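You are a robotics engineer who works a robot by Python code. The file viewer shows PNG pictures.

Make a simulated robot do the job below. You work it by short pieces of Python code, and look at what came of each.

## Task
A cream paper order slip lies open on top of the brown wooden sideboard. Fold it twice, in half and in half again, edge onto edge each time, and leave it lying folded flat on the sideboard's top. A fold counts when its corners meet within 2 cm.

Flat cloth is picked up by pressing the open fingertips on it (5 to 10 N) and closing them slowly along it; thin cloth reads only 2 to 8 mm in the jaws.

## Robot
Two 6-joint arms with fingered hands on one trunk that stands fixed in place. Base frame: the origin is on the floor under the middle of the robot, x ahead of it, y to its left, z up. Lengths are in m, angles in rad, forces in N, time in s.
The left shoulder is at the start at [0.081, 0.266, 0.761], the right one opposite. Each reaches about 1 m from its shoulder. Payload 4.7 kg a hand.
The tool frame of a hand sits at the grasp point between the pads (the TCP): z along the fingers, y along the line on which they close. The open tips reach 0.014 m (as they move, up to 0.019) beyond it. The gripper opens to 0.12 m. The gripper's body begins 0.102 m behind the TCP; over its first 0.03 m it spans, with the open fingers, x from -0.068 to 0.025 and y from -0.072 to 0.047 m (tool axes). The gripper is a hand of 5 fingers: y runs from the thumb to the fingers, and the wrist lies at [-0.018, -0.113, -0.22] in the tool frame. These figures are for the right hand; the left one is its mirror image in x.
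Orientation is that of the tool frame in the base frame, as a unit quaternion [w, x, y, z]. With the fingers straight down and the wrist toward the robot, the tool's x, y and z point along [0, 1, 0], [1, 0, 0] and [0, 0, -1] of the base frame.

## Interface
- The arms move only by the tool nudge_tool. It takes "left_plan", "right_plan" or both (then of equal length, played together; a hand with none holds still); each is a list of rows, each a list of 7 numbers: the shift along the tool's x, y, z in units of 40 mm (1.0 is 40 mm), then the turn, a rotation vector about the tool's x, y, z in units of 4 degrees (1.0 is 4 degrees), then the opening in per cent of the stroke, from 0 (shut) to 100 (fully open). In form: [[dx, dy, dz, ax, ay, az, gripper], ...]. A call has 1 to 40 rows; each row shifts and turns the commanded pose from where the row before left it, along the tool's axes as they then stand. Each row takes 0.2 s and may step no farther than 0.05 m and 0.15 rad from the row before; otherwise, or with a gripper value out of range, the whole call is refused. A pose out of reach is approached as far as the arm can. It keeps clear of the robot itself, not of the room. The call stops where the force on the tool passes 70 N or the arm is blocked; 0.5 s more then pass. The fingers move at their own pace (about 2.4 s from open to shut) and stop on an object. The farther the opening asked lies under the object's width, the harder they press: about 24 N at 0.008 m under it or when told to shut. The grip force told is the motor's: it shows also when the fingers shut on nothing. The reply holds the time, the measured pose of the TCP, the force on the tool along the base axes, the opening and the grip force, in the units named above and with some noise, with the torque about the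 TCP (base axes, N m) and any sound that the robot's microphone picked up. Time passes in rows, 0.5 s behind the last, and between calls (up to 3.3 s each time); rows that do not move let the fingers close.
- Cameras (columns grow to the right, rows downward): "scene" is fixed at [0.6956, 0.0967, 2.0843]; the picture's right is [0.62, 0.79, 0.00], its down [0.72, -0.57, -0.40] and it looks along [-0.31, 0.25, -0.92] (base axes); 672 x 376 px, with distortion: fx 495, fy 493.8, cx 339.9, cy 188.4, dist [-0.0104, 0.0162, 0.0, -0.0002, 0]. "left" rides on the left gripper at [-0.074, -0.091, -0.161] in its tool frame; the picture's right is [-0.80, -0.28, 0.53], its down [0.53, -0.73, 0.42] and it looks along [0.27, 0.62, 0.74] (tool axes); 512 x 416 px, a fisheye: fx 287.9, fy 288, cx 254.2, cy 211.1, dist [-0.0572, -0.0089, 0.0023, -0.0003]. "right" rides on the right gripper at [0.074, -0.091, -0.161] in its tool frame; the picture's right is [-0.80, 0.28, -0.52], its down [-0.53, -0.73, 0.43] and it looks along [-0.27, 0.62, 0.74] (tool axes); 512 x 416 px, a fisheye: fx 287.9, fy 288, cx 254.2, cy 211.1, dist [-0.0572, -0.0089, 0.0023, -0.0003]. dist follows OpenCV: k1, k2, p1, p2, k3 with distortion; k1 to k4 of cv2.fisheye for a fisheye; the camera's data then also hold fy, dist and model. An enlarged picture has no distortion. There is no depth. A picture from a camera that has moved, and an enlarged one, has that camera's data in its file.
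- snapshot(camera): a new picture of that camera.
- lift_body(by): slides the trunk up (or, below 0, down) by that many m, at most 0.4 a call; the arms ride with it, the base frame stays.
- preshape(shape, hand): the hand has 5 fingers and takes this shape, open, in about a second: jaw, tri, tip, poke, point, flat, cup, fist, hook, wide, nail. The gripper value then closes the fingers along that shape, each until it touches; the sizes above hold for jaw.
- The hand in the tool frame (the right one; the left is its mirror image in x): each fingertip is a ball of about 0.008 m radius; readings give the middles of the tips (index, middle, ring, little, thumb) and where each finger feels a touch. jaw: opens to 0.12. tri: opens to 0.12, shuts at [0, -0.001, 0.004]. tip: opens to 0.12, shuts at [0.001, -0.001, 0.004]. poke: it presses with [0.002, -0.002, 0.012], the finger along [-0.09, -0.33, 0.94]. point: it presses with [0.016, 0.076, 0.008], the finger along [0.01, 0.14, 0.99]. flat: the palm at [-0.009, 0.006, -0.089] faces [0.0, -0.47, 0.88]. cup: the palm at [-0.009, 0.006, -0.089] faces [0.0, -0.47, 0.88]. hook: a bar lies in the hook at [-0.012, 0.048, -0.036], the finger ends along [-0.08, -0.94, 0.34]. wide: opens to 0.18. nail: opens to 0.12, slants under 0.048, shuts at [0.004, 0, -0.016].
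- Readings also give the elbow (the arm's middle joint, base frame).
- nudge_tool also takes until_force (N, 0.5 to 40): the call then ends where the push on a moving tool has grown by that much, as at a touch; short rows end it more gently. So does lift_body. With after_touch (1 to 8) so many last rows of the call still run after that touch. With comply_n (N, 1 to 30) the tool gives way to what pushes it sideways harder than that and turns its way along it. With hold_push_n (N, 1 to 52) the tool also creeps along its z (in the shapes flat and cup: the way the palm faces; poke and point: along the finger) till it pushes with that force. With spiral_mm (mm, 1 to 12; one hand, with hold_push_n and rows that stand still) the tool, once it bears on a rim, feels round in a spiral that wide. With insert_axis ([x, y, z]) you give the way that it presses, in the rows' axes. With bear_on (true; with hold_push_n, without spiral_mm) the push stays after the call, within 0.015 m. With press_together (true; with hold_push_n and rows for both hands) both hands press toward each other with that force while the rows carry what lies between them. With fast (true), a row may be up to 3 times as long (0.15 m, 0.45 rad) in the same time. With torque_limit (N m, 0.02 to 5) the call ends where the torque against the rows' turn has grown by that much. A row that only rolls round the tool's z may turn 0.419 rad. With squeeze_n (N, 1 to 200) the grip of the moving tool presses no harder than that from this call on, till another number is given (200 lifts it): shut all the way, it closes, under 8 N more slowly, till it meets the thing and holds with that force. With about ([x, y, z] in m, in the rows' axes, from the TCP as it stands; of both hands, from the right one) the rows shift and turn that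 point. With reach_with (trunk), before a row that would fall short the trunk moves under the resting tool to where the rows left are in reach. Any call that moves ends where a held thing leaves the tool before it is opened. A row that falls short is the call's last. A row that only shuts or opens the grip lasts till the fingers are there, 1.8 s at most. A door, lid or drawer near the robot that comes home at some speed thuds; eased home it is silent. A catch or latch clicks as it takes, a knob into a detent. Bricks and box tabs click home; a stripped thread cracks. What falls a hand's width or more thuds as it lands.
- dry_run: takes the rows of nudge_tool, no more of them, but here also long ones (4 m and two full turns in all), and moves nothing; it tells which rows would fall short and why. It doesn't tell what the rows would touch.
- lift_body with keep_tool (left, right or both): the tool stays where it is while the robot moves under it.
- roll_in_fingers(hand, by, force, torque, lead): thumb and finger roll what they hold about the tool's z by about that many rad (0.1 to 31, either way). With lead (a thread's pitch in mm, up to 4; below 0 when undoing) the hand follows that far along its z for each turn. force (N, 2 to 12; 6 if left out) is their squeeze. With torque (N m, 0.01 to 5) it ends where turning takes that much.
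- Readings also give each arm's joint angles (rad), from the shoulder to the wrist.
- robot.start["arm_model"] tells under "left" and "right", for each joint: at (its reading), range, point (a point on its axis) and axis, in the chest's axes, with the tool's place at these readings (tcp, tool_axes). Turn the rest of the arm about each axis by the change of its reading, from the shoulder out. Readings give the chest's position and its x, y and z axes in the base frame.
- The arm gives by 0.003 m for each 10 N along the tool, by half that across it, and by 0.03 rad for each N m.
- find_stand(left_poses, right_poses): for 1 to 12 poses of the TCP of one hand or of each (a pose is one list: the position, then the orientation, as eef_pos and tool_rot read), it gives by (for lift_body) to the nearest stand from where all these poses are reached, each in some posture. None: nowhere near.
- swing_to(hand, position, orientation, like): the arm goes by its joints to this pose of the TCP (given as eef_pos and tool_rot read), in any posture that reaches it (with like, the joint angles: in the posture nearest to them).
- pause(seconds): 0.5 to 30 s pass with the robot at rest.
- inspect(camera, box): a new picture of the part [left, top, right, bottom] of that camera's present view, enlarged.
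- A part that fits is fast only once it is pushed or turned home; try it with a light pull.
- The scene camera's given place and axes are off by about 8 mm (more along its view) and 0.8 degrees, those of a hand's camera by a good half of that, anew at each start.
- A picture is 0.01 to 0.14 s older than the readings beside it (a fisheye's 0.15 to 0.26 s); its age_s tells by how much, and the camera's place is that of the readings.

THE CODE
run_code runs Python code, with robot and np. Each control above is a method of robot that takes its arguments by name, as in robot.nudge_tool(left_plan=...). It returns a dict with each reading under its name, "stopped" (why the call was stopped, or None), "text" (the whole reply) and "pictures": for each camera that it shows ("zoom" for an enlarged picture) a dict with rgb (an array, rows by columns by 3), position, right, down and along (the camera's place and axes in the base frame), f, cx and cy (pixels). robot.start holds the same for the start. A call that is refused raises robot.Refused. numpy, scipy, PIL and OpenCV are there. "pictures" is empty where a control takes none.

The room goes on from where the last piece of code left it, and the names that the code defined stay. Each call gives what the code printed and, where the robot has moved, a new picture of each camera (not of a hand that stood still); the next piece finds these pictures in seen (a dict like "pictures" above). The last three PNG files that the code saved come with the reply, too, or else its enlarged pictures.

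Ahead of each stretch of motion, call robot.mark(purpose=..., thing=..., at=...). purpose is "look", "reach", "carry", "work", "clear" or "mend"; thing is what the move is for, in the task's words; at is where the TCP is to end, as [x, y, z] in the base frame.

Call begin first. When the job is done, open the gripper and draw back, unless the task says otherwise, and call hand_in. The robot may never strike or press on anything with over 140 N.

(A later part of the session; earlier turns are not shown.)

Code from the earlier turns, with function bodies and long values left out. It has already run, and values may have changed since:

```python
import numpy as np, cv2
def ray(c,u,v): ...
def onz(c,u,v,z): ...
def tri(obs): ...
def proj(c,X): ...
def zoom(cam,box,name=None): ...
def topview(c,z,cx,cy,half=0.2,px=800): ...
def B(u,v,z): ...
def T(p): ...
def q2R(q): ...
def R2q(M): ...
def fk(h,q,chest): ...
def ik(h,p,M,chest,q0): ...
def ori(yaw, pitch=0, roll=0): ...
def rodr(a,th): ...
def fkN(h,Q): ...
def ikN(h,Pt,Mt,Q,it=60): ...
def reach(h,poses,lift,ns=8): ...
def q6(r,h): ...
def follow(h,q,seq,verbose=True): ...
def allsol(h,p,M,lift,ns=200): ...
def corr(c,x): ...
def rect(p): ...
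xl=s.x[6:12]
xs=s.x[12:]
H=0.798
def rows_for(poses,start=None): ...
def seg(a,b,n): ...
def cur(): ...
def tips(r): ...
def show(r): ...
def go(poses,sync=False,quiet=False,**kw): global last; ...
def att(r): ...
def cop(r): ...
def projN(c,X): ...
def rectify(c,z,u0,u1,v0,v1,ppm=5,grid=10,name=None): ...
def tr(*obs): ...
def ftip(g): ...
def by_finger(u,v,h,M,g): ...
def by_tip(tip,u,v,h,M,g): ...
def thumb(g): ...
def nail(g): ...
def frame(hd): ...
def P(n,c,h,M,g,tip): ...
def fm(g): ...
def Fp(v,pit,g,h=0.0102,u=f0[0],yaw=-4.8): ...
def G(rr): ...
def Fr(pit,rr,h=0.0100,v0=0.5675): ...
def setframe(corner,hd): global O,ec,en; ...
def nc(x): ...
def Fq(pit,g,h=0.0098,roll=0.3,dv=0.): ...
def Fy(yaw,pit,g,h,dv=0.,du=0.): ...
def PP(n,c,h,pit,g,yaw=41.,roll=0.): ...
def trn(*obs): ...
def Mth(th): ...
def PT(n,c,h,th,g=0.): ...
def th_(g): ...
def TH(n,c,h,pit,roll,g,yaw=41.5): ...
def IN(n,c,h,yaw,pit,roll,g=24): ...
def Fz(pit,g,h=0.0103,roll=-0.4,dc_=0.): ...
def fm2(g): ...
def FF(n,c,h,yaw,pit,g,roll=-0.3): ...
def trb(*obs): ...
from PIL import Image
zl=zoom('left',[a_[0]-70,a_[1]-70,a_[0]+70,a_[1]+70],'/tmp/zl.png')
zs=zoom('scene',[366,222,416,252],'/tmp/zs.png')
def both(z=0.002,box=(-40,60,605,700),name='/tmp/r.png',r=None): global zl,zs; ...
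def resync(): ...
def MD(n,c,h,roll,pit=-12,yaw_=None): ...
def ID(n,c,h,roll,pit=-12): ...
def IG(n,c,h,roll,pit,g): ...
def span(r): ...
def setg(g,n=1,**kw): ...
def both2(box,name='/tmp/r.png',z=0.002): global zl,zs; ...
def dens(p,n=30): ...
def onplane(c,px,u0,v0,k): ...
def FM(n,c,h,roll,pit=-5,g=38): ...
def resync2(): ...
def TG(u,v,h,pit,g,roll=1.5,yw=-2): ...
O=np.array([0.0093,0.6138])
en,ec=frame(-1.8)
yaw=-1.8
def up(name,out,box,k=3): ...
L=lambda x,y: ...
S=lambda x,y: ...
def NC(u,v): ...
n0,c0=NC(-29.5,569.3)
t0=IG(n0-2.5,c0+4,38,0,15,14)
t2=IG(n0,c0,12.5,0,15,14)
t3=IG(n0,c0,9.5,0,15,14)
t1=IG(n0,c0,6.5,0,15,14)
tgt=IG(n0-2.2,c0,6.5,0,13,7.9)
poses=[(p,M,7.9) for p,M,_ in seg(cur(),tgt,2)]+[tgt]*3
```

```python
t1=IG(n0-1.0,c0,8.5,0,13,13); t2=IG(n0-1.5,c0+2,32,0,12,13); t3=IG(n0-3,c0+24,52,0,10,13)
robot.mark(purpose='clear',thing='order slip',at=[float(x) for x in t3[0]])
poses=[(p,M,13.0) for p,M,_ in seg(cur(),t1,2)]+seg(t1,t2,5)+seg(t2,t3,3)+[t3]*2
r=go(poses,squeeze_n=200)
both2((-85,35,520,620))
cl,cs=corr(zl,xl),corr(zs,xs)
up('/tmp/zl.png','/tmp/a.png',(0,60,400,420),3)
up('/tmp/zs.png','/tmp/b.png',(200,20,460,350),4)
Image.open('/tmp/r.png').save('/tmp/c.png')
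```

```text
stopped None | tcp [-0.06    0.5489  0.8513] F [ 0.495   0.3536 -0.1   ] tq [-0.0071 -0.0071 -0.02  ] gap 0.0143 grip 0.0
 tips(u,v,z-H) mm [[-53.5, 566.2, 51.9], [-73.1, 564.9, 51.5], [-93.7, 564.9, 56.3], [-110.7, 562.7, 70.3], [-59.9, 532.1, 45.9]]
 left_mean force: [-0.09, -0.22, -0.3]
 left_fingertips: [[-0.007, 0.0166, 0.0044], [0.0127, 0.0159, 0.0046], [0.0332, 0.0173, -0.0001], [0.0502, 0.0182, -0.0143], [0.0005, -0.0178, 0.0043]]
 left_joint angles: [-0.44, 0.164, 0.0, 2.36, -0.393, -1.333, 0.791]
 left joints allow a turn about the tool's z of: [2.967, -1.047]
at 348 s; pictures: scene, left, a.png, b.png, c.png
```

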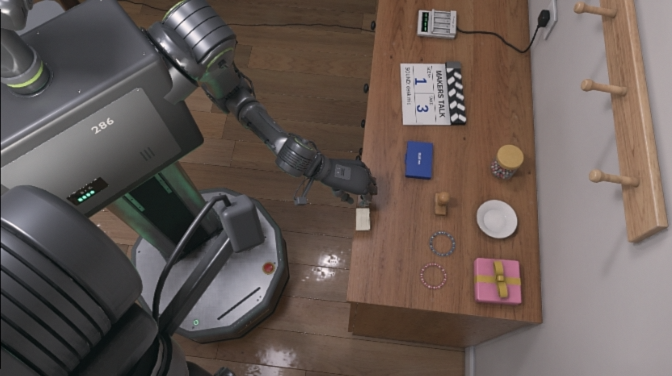

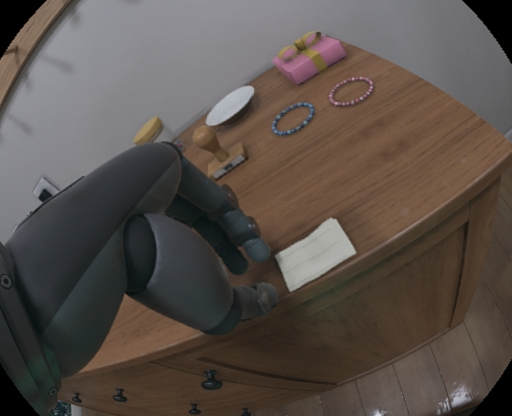

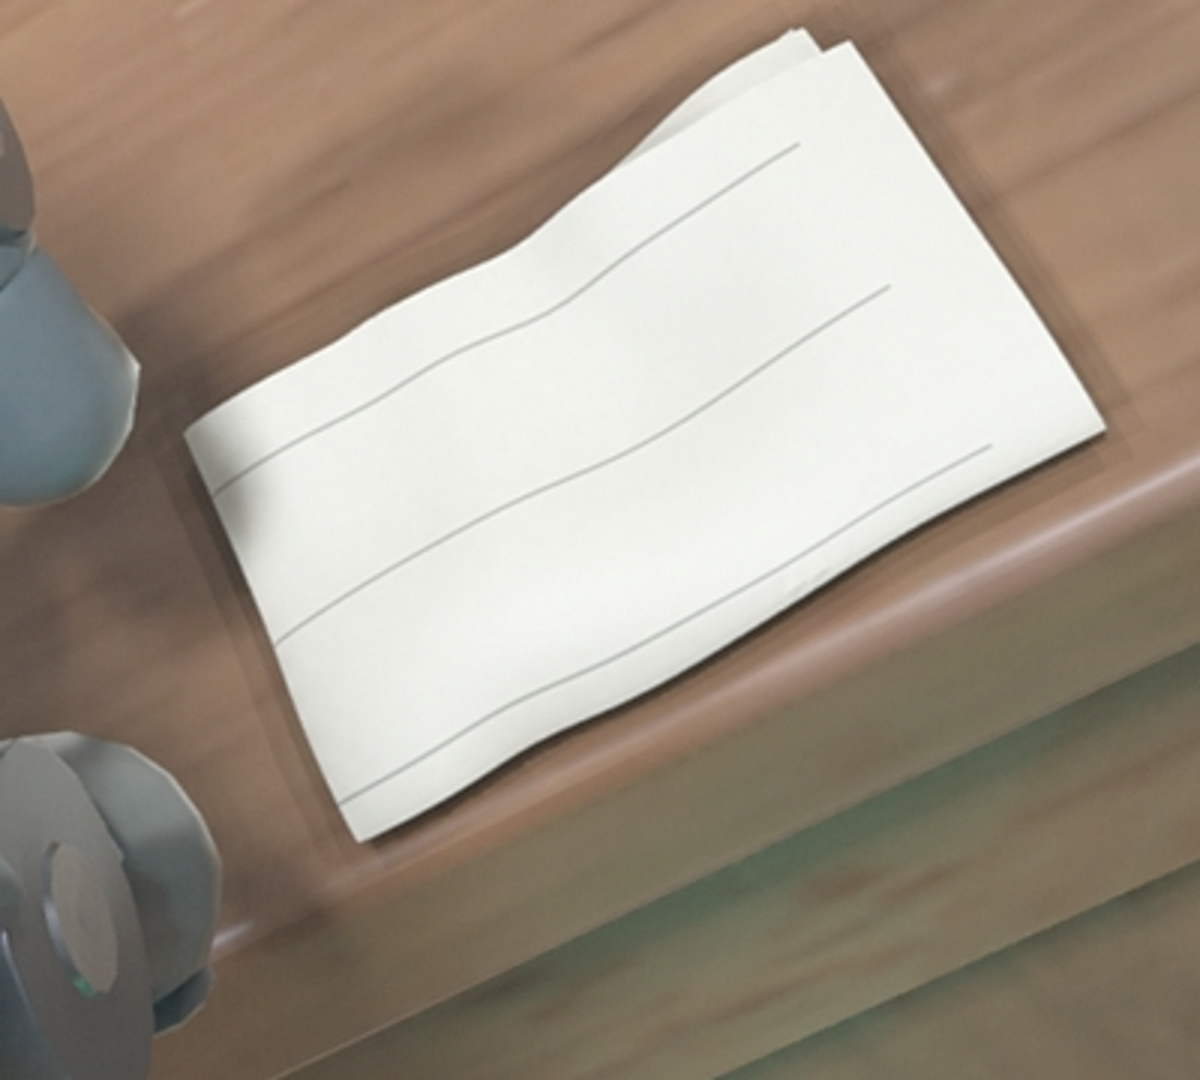

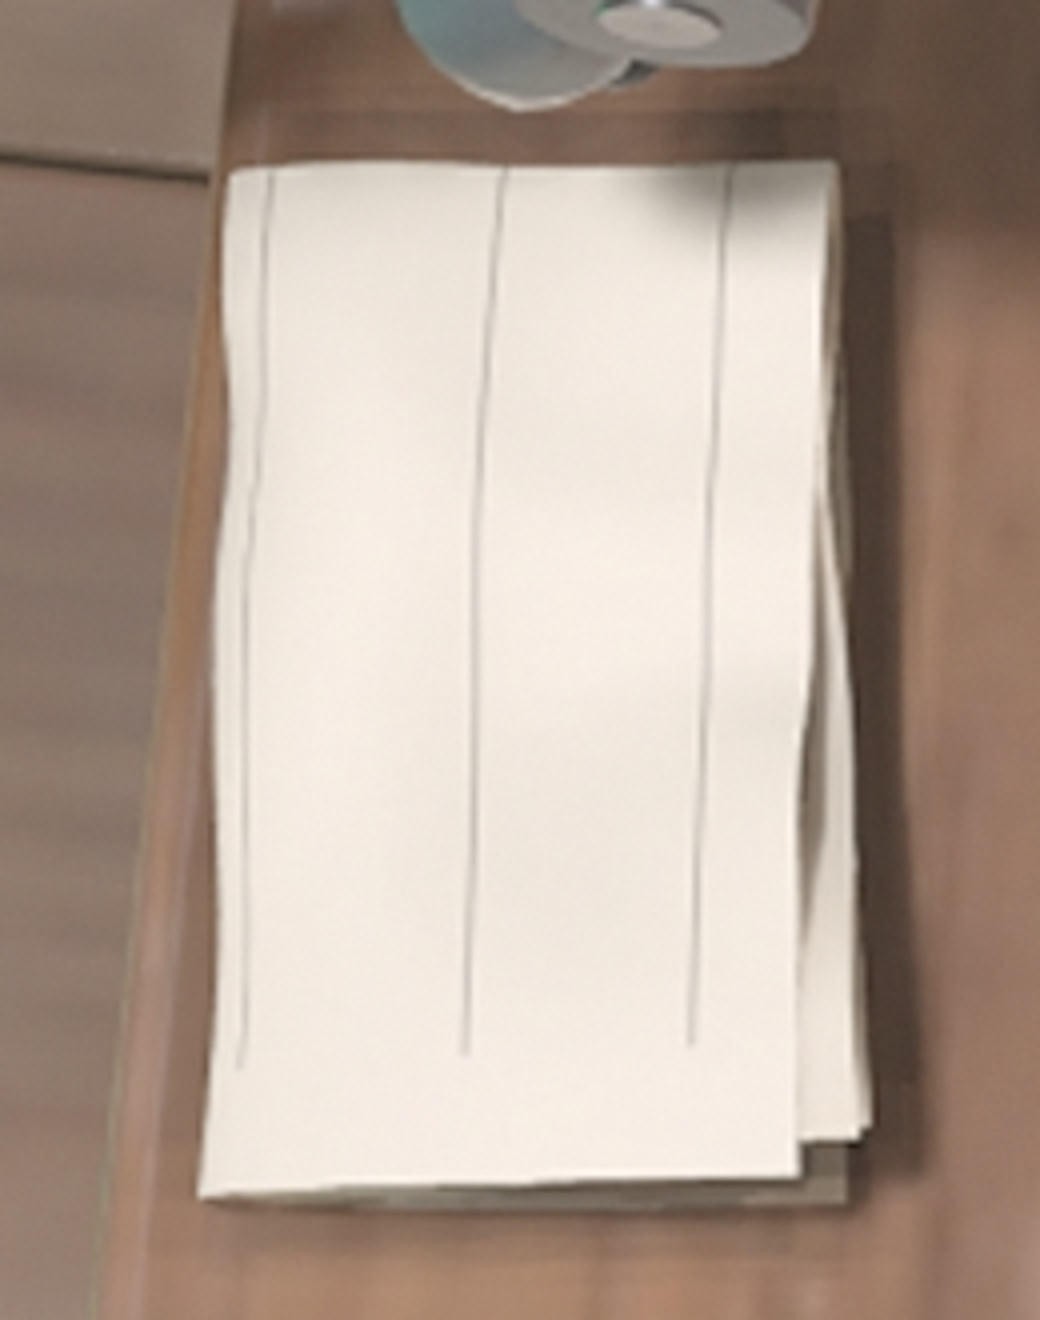

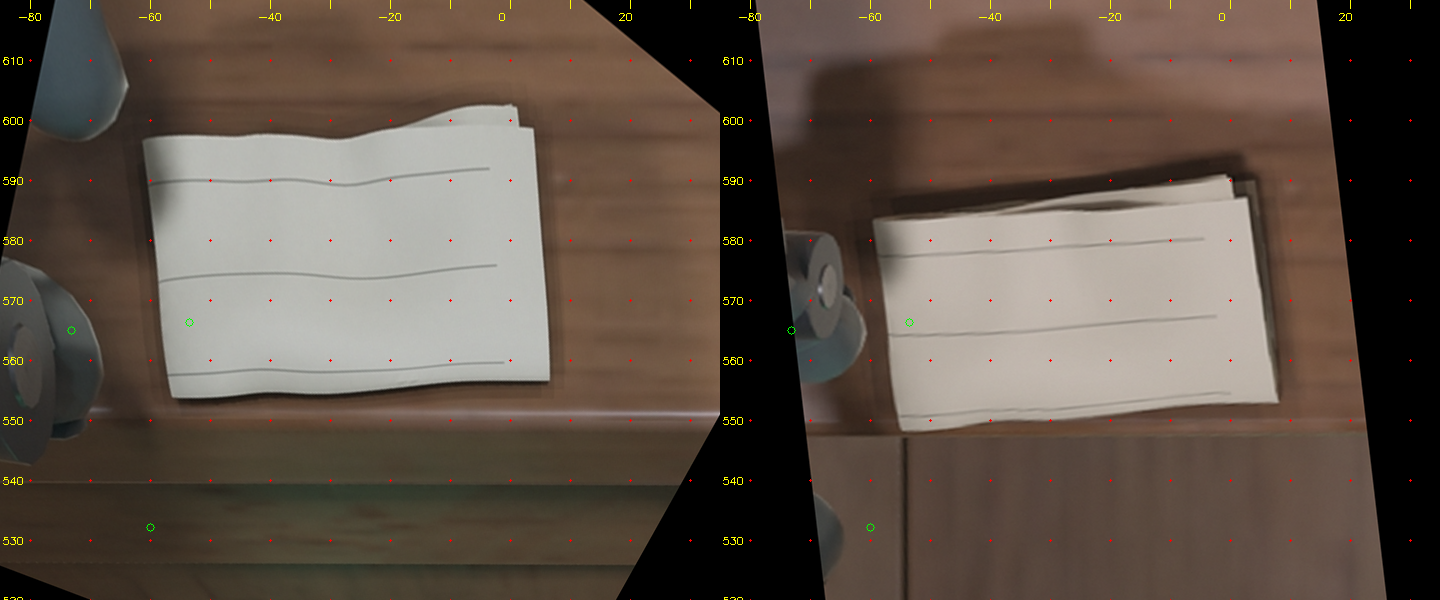

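```python
L=lambda x,y:(cl,x/3-0.33,y/3+60-0.33); S=lambda x,y:(cs,x/4+200-0.375,y/4+20-0.375)
for k,v in {'TL':(L(184,434),S(835,160)),'TR':(L(850,41),S(800,1177)),'CL':(L(360,842),S(230,172)),'CR':(L(1105,429),S(199,1197)),'2R':(L(805,28),S(862,1138))}.items(): print(k,trb(*v))
n1,c1=NC(-25,573.0)
t0=IG(n1-1.5,c1+3,36,0,0,14); t1=IG(n1-1,c1,23,0,-4,14); t2=IG(n1,c1,11.0,0,-4,14); t3=IG(n1+55,c1,11.0,0,-4,14)
pa=[(p,M,14.0) for p,M,_ in seg(cur(),t0,3)]+seg(t0,t1,2)+seg(t1,t2,4)+[t2]
pb=seg(t2,t3,9)+[t3]*2
print(robot.dry_run(left_plan=rows_for(pa+pb))['text'][:500])
```

```text
TL (array([-54.2, 583.2,  18. ]), np.float64(0.5))
TR (array([  5.9, 587.4,  14.6]), np.float64(1.1))
CL (array([-52.2, 548.4,  10.7]), np.float64(0.6))
CR (array([  7.9, 553.6,   5.6]), np.float64(1.4))
2R (array([  3.3, 590.6,  14.7]), np.float64(1.0))
every row is in reach
left fingertips at the last pose, as now bent (base frame): [[0.425, 0.463, 0.809], [0.411, 0.476, 0.808], [0.397, 0.491, 0.813], [0.387, 0.505, 0.827], [0.397, 0.443, 0.812]]
at 348 s; pictures: scene
```

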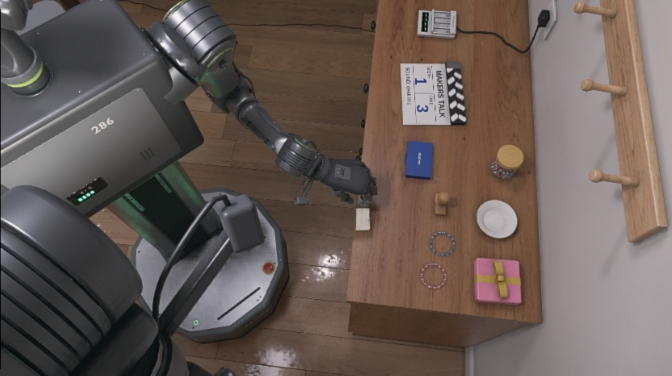

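```python
t0=IG(n1-1.5,c1+3,36,0,-1,14); t1=IG(n1-1,c1,23,0,-6,14); t2=IG(n1,c1,11.0,0,-6,14); t3=IG(n1+55,c1,11.0,0,-6,14)
pa=[(p,M,14.0) for p,M,_ in seg(cur(),t0,3)]+seg(t0,t1,2)+seg(t1,t2,4)+[t2]
d=robot.dry_run(left_plan=rows_for(pa+seg(t2,t3,9)))['text']; print(d[:60])
assert d.startswith('every row')
robot.mark(purpose='reach',thing='order slip',at=[float(x) for x in t2[0]])
r=go(pa+[t2],squeeze_n=200)
fz=r['left_mean force'][2] if 'left_mean force' in r else r['left_ft_force'][2]
if r['stopped'] is None and 0.8<fz<6:
    robot.mark(purpose='carry',thing='order slip',at=[float(x) for x in t3[0]])
    r=go(seg(t2,t3,9)+[t3]*2)
both2((-80,40,570,680))
```

```text
every row is in reach
left fingertips at the last pose, as n
stopped None | tcp [-0.0308  0.5571  0.817 ] F [-0.4243 -0.7071  4.1   ] tq [0.0636 0.0071 0.04  ] gap 0.0149 grip 0.0
 tips(u,v,z-H) mm [[-24.3, 573.4, 12.9], [-43.9, 572.0, 12.7], [-65.2, 573.7, 16.4], [-82.4, 576.6, 31.1], [-30.0, 539.8, 16.8]]
 left_mean force: [-0.22, 0.41, 3.4]
 left_fingertips: [[-0.007, 0.0166, 0.0044], [0.0127, 0.0159, 0.0046], [0.0339, 0.0179, 0.0006], [0.0509, 0.0198, -0.0144], [-0.0002, -0.017, 0.004]]
 left_joint angles: [-0.274, 0.295, 0.0, 2.236, -0.11, -1.592, 0.852]
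 left joints allow a turn about the tool's z of: [2.967, -0.698]
stopped None | tcp [-0.033   0.6116  0.8172] F [ 0.7071 -1.1314  4.    ] tq [ 0.0424 -0.0283  0.    ] gap 0.0142 grip 0.0
 tips(u,v,z-H) mm [[-26.5, 627.9, 13.1], [-46.9, 626.7, 11.9], [-67.5, 628.2, 16.6], [-84.6, 631.1, 31.3], [-32.2, 594.3, 17.0]]
 left_mean force: [-0.63, -0.73, 4.8]
 left_fingertips: [[-0.007, 0.0166, 0.0044], [0.0134, 0.0162, 0.0056], [0.0339, 0.0179, 0.0006], [0.0509, 0.0198, -0.0144], [-0.0002, -0.017, 0.004]]
 left_joint angles: [-0.195, 0.435, 0.0, 2.131, 0.009, -1.571, 0.929]
 left joints allow a turn about the tool's z of: [2.967, -0.698]
at 353 s; pictures: scene, left, zl.png, zs.png, r.png
```

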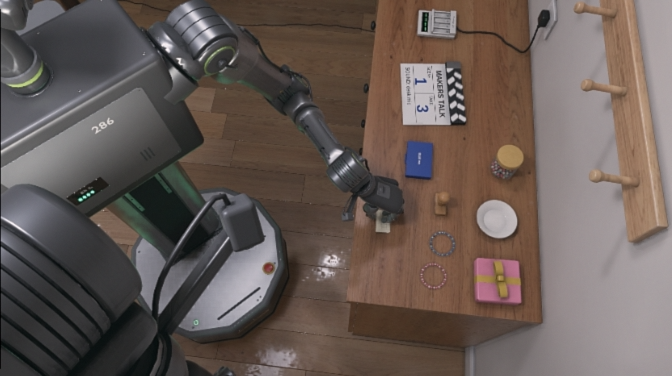

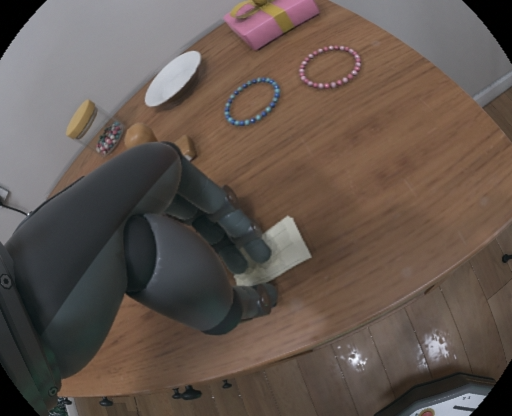

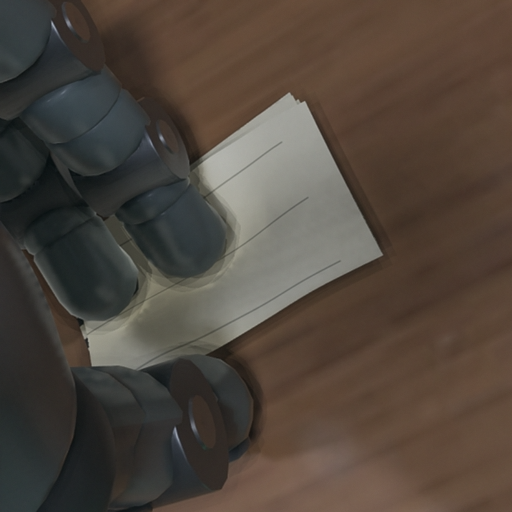

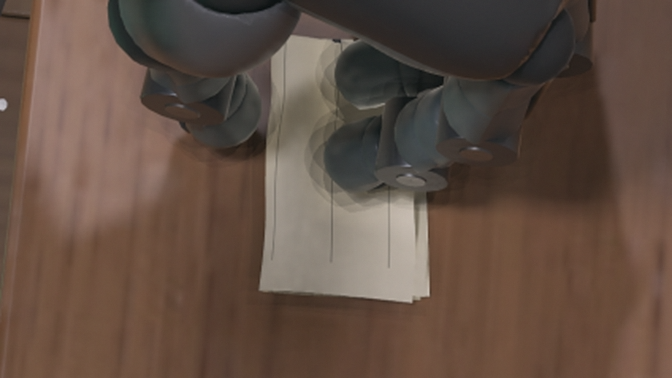

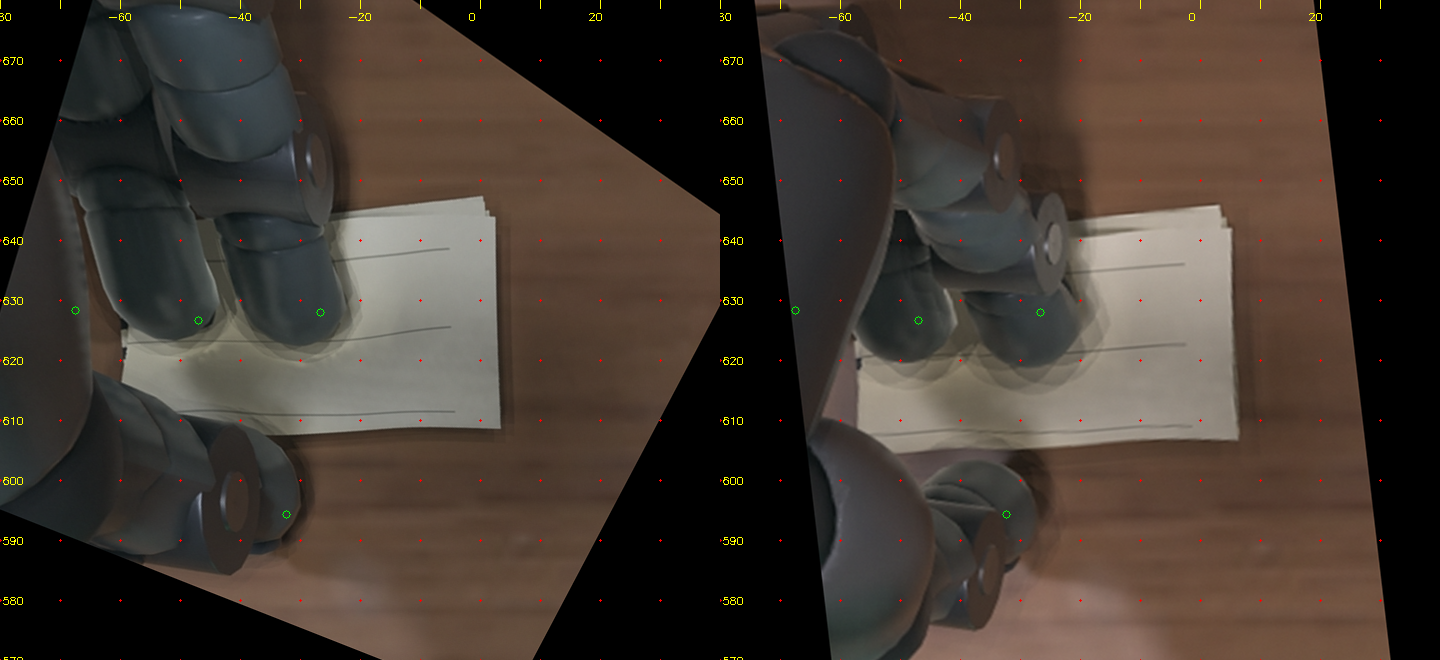

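```python
a=cur()
t4=IG(n1+54,c1+1,34,0,-4,14)
pe=B(-0.075,0.525,H+0.115); te=(pe,ori(yaw,16,0),100.0)
pm=B(-0.045,0.585,H+0.075); tm=(pm,ori(yaw,5,0),55.0)
poses=seg(a,t4,5)+seg(t4,tm,4)+seg(tm,te,5)+[te]*2
d=robot.dry_run(left_plan=rows_for(poses))['text']; print(d[:400])
if d.startswith('every row'):
    robot.mark(purpose='clear',thing='order slip',at=[float(x) for x in pe])
    r=go(poses,squeeze_n=200)
    pl=robot.snapshot(camera='left')['pictures']['left']; ps=robot.snapshot(camera='scene')['pictures']['scene']
    Xc=B(-0.026,0.625,H+0.005)
    a_=projN(corr(pl,xl),Xc[None])[0]; b_=projN(corr(ps,xs),Xc[None])[0]
    zl=zoom('left',[a_[0]-42,a_[1]-42,a_[0]+42,a_[1]+42],'/tmp/zl.png')
    zs=zoom('scene',[b_[0]-28,b_[1]-16,b_[0]+28,b_[1]+16],'/tmp/zs.png')
    cl,cs=corr(zl,xl),corr(zs,xs)
    up('/tmp/zl.png','/tmp/a.png',(56,56,456,456),3)
    up('/tmp/zs.png','/tmp/b.png',(200,20,460,350),4)
    Image.fromarray(np.hstack([rectify(c_,H+0.002,-85,35,535,680,6) for c_ in (cl,cs)])).save('/tmp/c.png')
```

```text
left hand would fall short: row 14 (row 14: joint 3 at its end (1 is at the shoulder); short by 0.015 m and 0.035 rad; the last pose is in reach with the trunk moved by 0.05 m; with reach_with the robot looks for a place from which the rows are in reach)
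left fingertips at the last pose, as now bent (base frame): [[0.335, 0.432, 0.912], [0.321, 0.447, 0.912], [0.306, 0.46, 0.917], [0.292, 0.471, 0
at 353 s; pictures: scene
```

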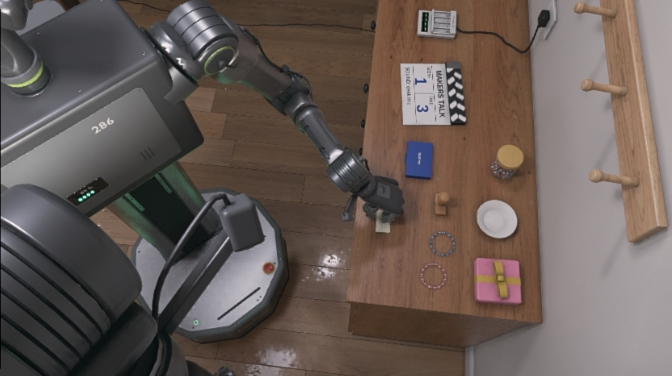

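```python
for (u,v,h,p) in [(-0.075,0.55,0.115,8),(-0.075,0.55,0.125,5),(-0.075,0.54,0.115,5),(-0.075,0.56,0.13,8),(-0.08,0.54,0.12,0),(-0.08,0.56,0.14,3)]:
    pe=B(u,v,H+h); te=(pe,ori(yaw,p,0),100.0)
    pm=B(-0.045,0.59,H+0.075); tm=(pm,ori(yaw,0,0),55.0)
    poses=seg(a,t4,5)+seg(t4,tm,4)+seg(tm,te,4)
    print((u,v,h,p),robot.dry_run(left_plan=rows_for(poses))['text'][:130].replace('\n',' '))
```

```text
(-0.075, 0.55, 0.115, 8) left hand would fall short: row 13 (row 13: joint 3 at its end (1 is at the shoulder); short by 0.006 m and 0.017 rad; the last po
(-0.075, 0.55, 0.125, 5) left hand would fall short: row 13 (row 13: joint 3 at its end (1 is at the shoulder); short by 0.013 m and 0.017 rad; the last po
(-0.075, 0.54, 0.115, 5) left hand would fall short: row 13 (row 13: joint 3 at its end (1 is at the shoulder); short by 0.012 m and 0.017 rad; the last po
(-0.075, 0.56, 0.13, 8) left hand would fall short: row 13 (row 13: joint 3 at its end (1 is at the shoulder); short by 0.012 m and 0.017 rad; the last po
(-0.08, 0.54, 0.12, 0) left hand would fall short: row 13 (row 13: joint 3 at its end (1 is at the shoulder); short by 0.014 m and 0.0 rad; the last pose
(-0.08, 0.56, 0.14, 3) left hand would fall short: row 13 (row 13: joint 3 at its end (1 is at the shoulder); short by 0.019 m and 0.017 rad; the last po
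at 353 s; pictures: scene
```

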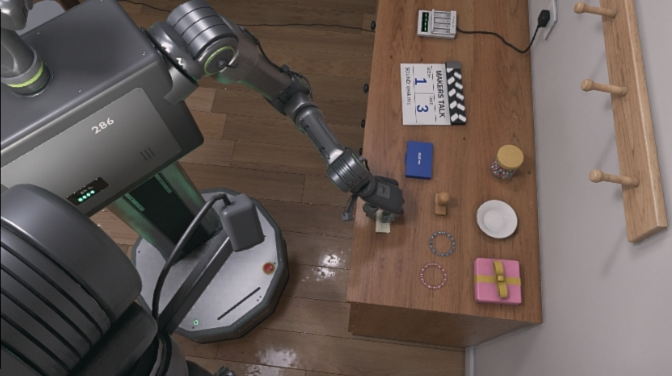

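```python
ok=False
for (u,v,h,p) in [(-0.075,0.57,0.125,10),(-0.075,0.58,0.125,10),(-0.075,0.59,0.125,10),(-0.075,0.60,0.12,10)]:
    pe=B(u,v,H+h); te=(pe,ori(yaw,p,0),100.0)
    pm=B(-0.045,0.60,H+0.075); tm=(pm,ori(yaw,2,0),55.0)
    poses=seg(a,t4,5)+seg(t4,tm,4)+seg(tm,te,5)+[te]*2
    d=robot.dry_run(left_plan=rows_for(poses))['text']; print((u,v,h,p),d[:100].replace('\n',' '))
    if d.startswith('every row'): ok=True; break
if ok:
    robot.mark(purpose='clear',thing='order slip',at=[float(x) for x in pe])
    r=go(poses,squeeze_n=200)
    pl=robot.snapshot(camera='left')['pictures']['left']; ps=robot.snapshot(camera='scene')['pictures']['scene']
    Xc=B(-0.026,0.625,H+0.005)
    a_=projN(corr(pl,xl),Xc[None])[0]; b_=projN(corr(ps,xs),Xc[None])[0]
    zl=zoom('left',[a_[0]-42,a_[1]-42,a_[0]+42,a_[1]+42],'/tmp/zl.png')
    zs=zoom('scene',[b_[0]-28,b_[1]-16,b_[0]+28,b_[1]+16],'/tmp/zs.png')
    cl,cs=corr(zl,xl),corr(zs,xs)
    up('/tmp/zl.png','/tmp/a.png',(56,56,456,456),3)
    up('/tmp/zs.png','/tmp/b.png',(200,20,460,350),4)
    Image.fromarray(np.hstack([rectify(c_,H+0.002,-85,35,535,680,6) for c_ in (cl,cs)])).save('/tmp/c.png')
```

```text
(-0.075, 0.57, 0.125, 10) every row is in reach left fingertips at the last pose, as now bent (base frame): [[0.367, 0.464, 0.
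stopped None | tcp [-0.0745  0.572   0.9211] F [-1.2021 -0.2121 -0.5   ] tq [-0.0141 -0.      0.    ] gap 0.1139 grip 0.1
 tips(u,v,z-H) mm [[-69.6, 634.6, 129.1], [-90.3, 635.8, 130.1], [-110.4, 635.9, 134.0], [-127.0, 629.1, 154.4], [-72.2, 506.5, 108.4]]
 left_mean force: [-0.05, 0.15, 0.28]
 left_fingertips: [[-0.0069, 0.0625, 0.005], [0.0138, 0.0645, 0.0044], [0.0338, 0.066, 0.0007], [0.0507, 0.0634, -0.0205], [-0.0001, -0.0671, 0.003]]
 left_joint angles: [-0.358, 0.386, 0.0, 2.515, -0.262, -1.621, 0.871]
 left joints allow a turn about the tool's z of: [0.0, -0.698]
at 357 s; pictures: scene, left, a.png, b.png, c.png
```

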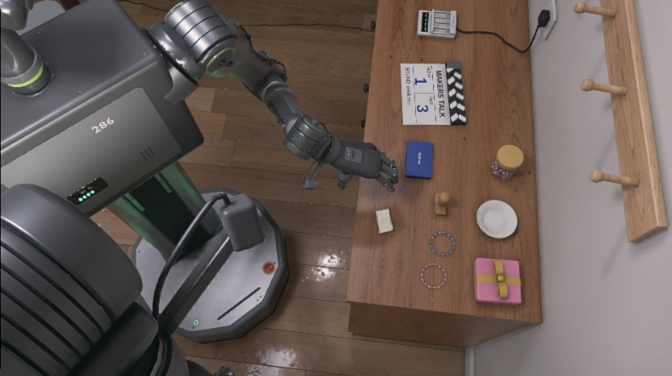

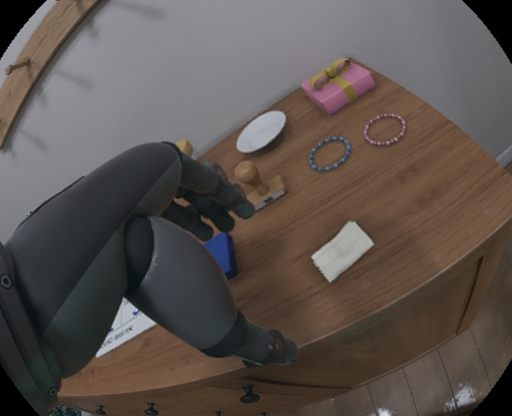

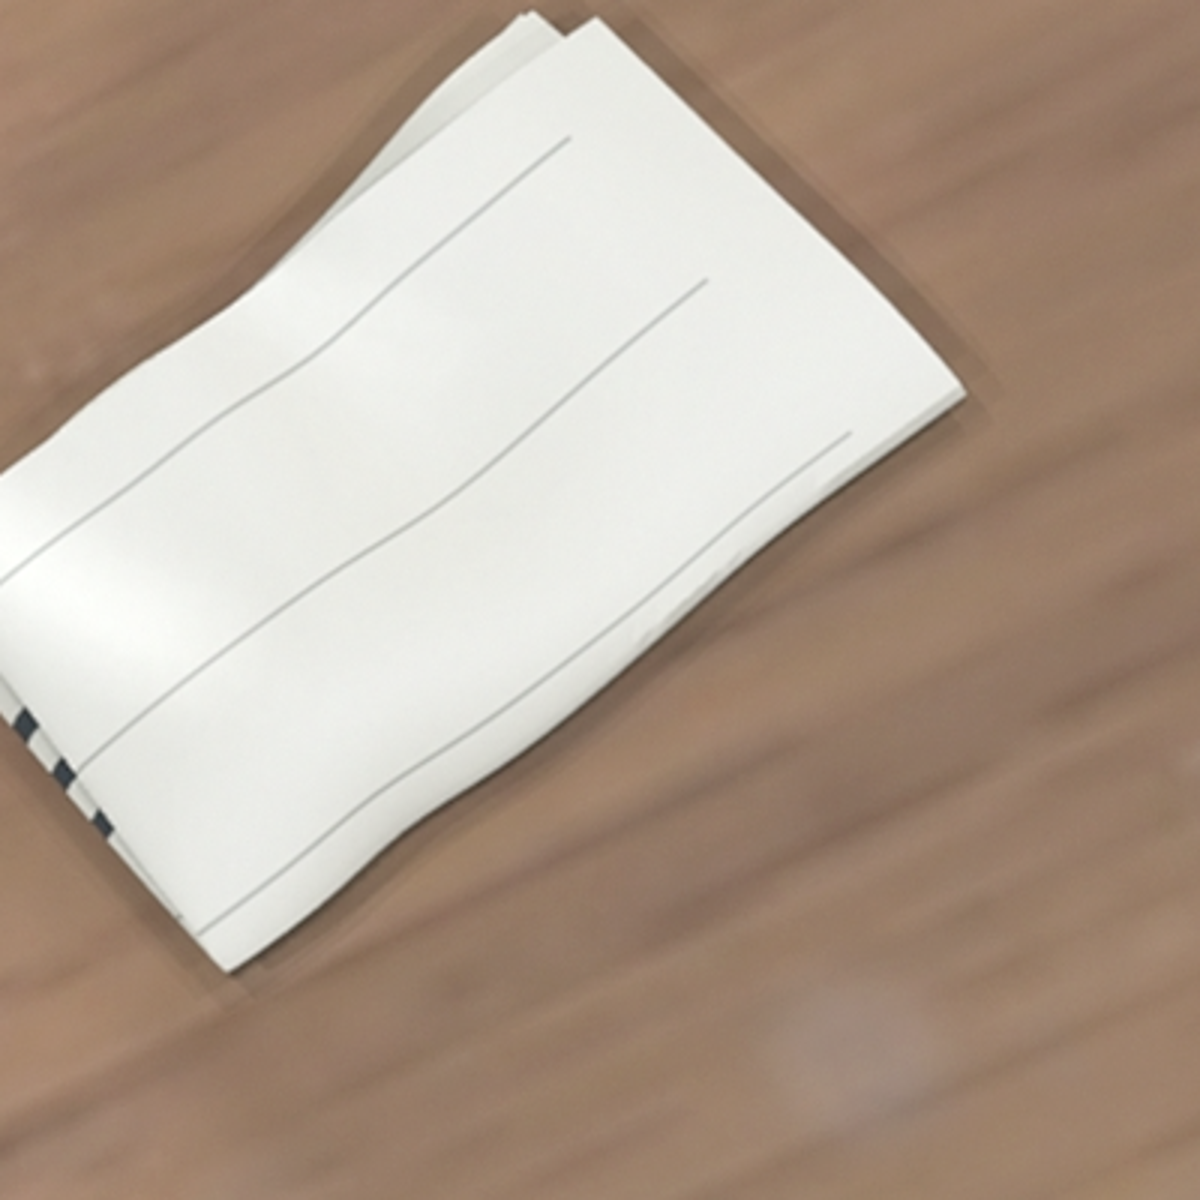

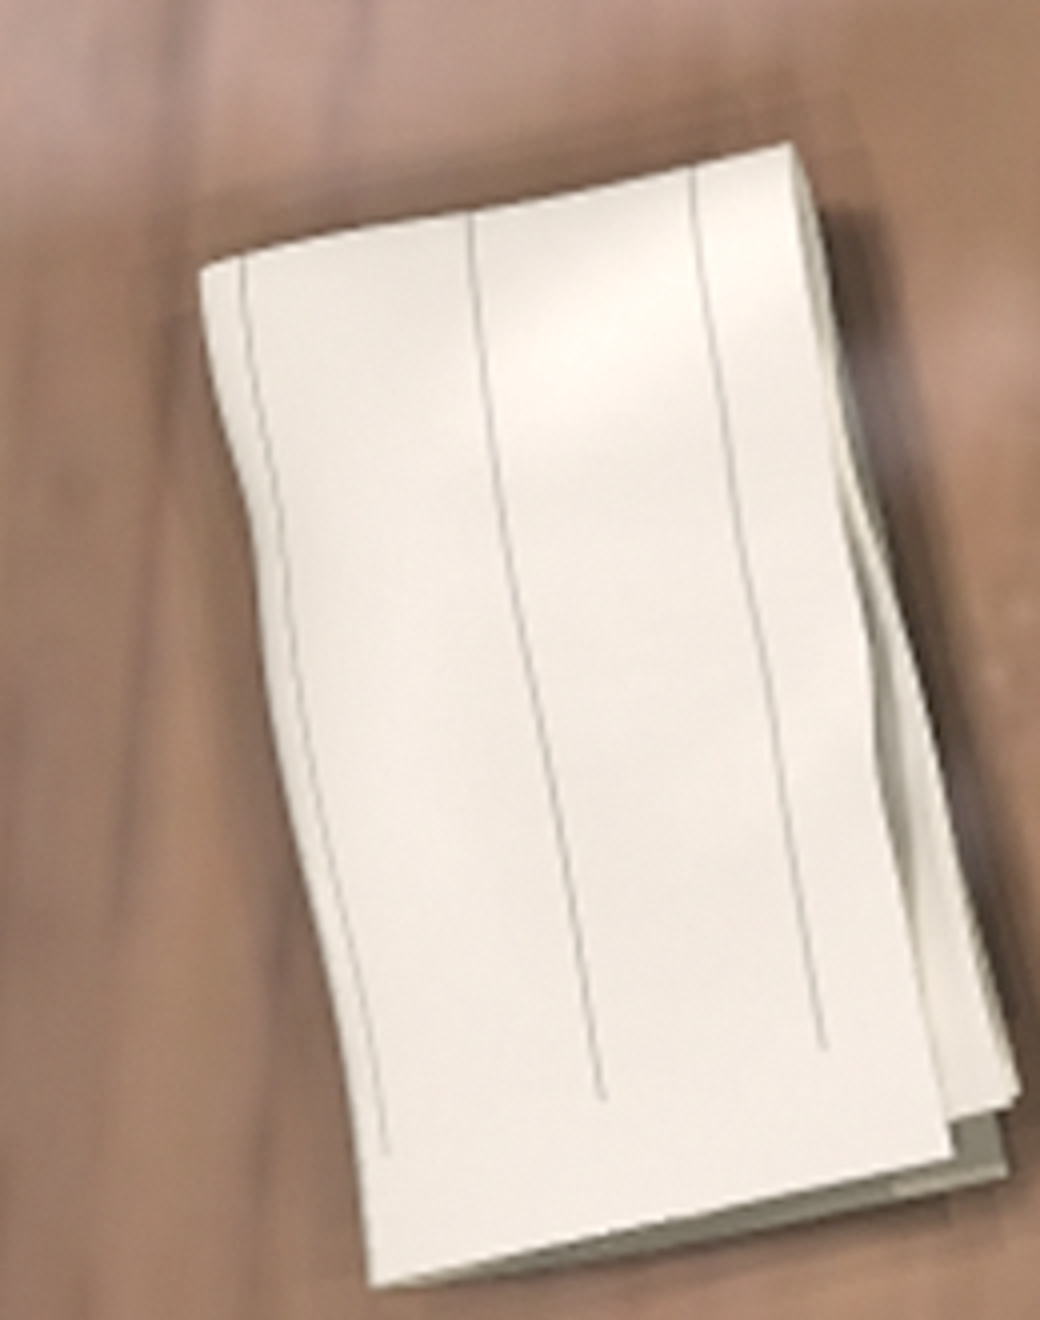

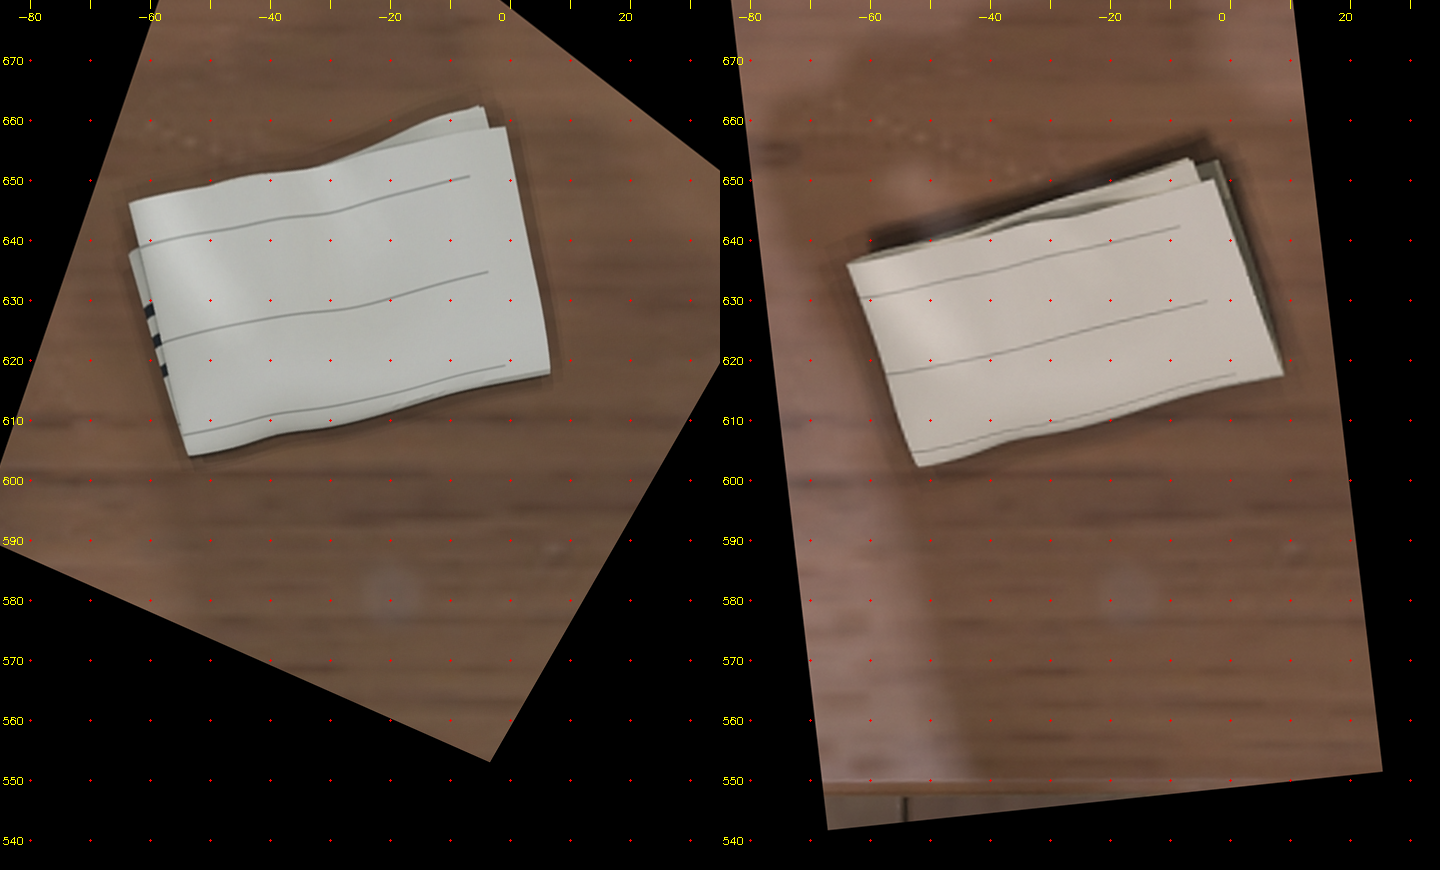

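```python
zs0=zs['rgb'].astype(int).copy()
r=robot.pause(seconds=4)
print(r['left_finger_gap'],r['right_finger_gap'])
zl=zoom('left',[a_[0]-50,a_[1]-50,a_[0]+50,a_[1]+50],'/tmp/zl.png')
zs=zoom('scene',[b_[0]-28,b_[1]-16,b_[0]+28,b_[1]+16],'/tmp/zs.png')
print('change after pause',(np.abs(zs['rgb'].astype(int)-zs0).max(2)>40).sum())
cl,cs=corr(zl,xl),corr(zs,xs)
def Lr(u,v):
    q=projN(cl,B(u/1000,v/1000,H+0.002)[None])[0]; return (cl,q[0],q[1])
S=lambda x,y:(cs,x/4+200-0.375,y/4+20-0.375)
X={}
for k,v in {'TL':(Lr(-63.6,646.2),S(793,143)),'TR':(Lr(-0.9,659),S(952,1155)),'2R':(Lr(-4.6,662.3),S(1018,1100)),'CL':(Lr(-53.7,604.1),S(201,270)),'CR':(Lr(6.6,617.8),S(371,1287))}.items():
    X[k]=trb(*v); print(k,X[k])
for z in (0,2,4):
    BL=(T(onz(*Lr(-63.6,637.8),H+z/1000))-[0,0,H])*1000; BR=(T(onz(*S(1006,1173),H+z/1000))-[0,0,H])*1000
    print(z,'left gape',round(np.linalg.norm(X['TL'][0]-BL),1),'right gape',round(np.linalg.norm(X['TR'][0]-BR),1),round(np.linalg.norm(X['2R'][0]-BR),1))
now=robot.snapshot(camera='scene')['pictures']['scene']['rgb']; st=robot.start['pictures']['scene']['rgb']
Image.fromarray(np.hstack([st[:,330:560],now[:,330:560]])).resize((1380,1128),Image.BICUBIC).save('/tmp/cmp.png')
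```

```text
0.1147 0.1198
change after pause 0
TL (array([-59.1, 635.5,  16.6]), np.float64(0.7))
TR (array([  0.1, 649.8,  13.4]), np.float64(0.9))
2R (array([ -3.6, 653.2,  13.1]), np.float64(0.7))
CL (array([-52.3, 602.6,   3.9]), np.float64(1.0))
CR (array([  7.5, 618.2,   0.2]), np.float64(1.0))
0 left gape 17.7 right gape 14.2 13.1
2 left gape 15.4 right gape 12.2 11.2
4 left gape 13.2 right gape 10.1 9.3
at 361 s; pictures: scene, zl.png, zs.png, cmp.png
```

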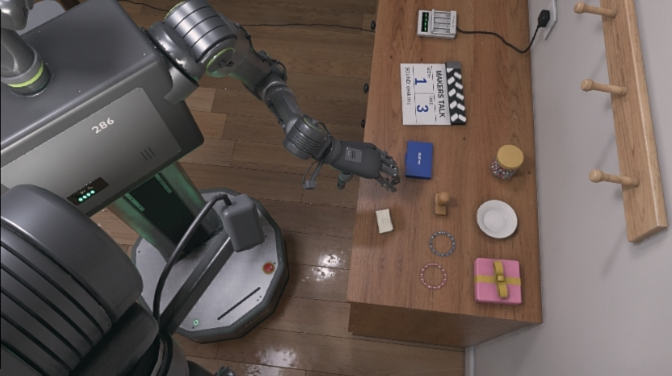

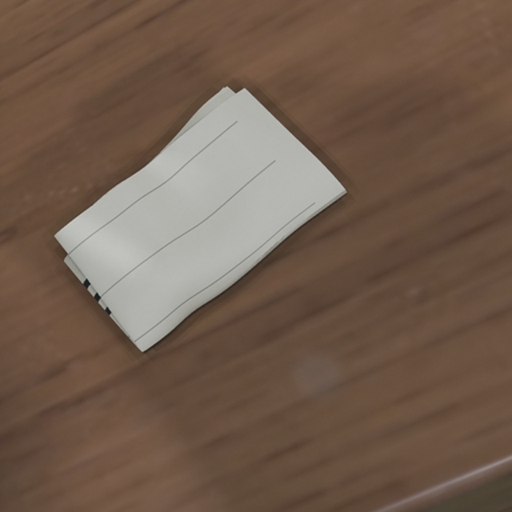

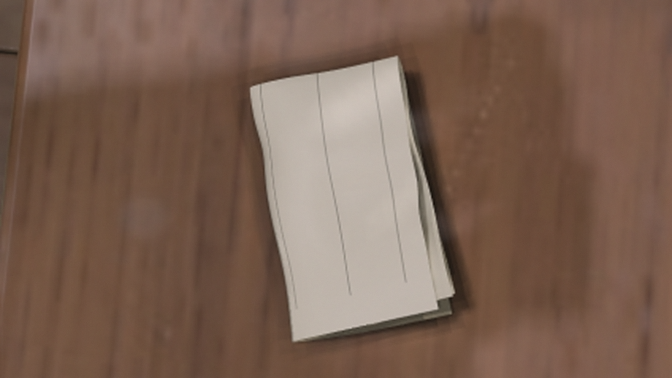

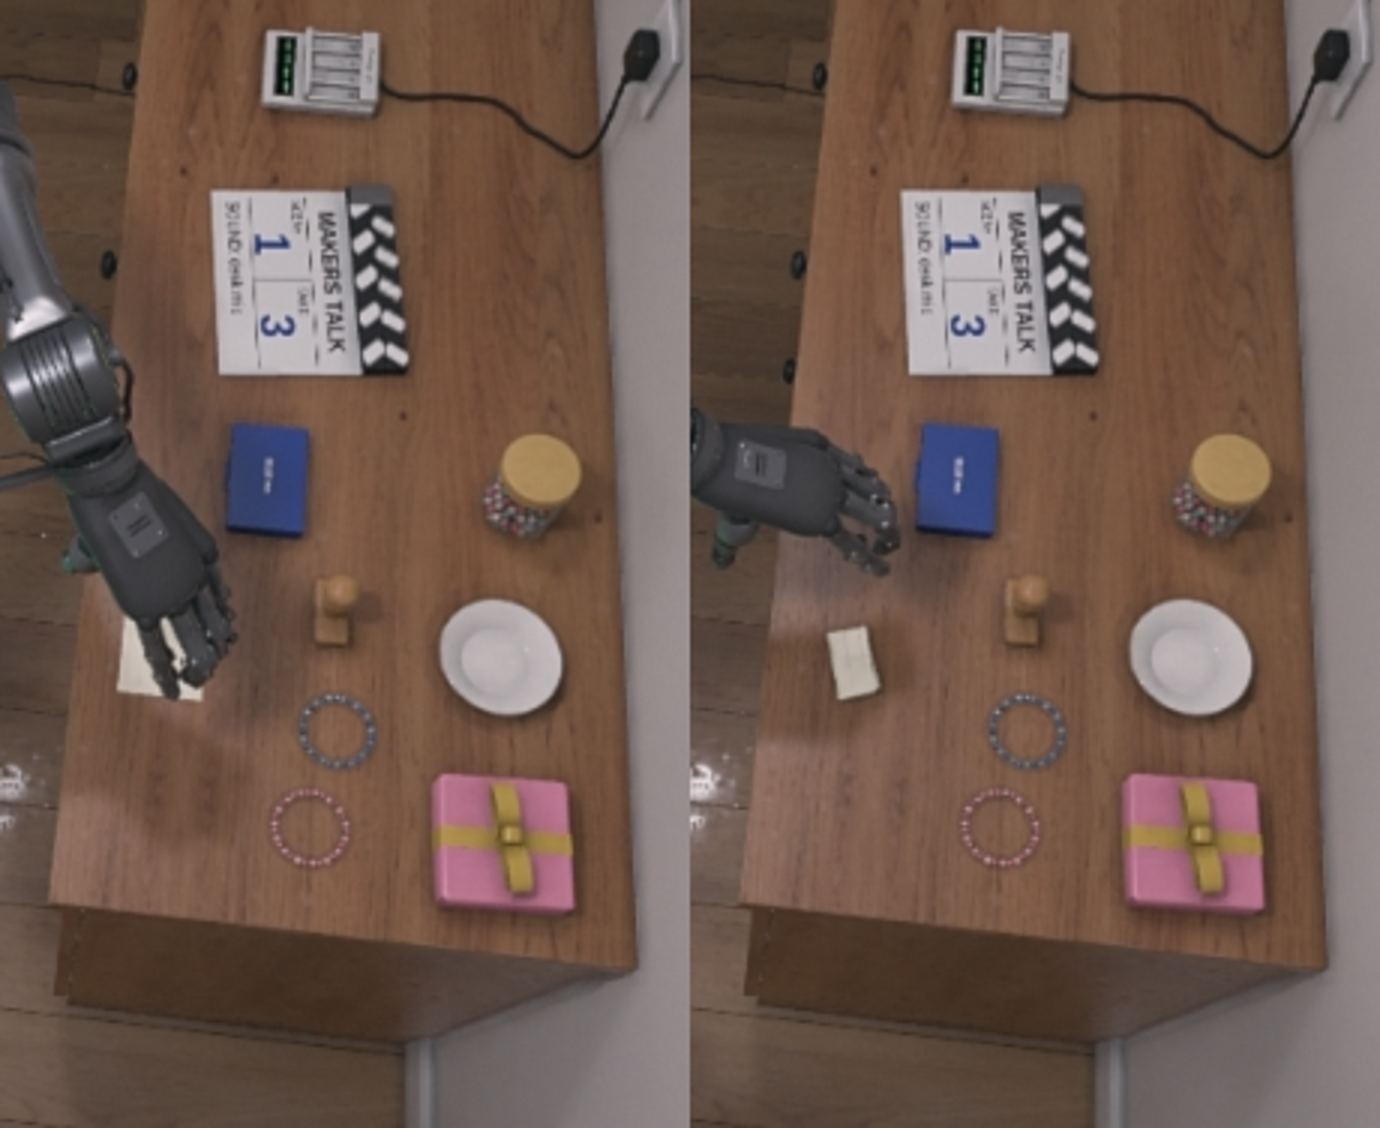

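Request:
hand_in()

```text
Handed in.
```

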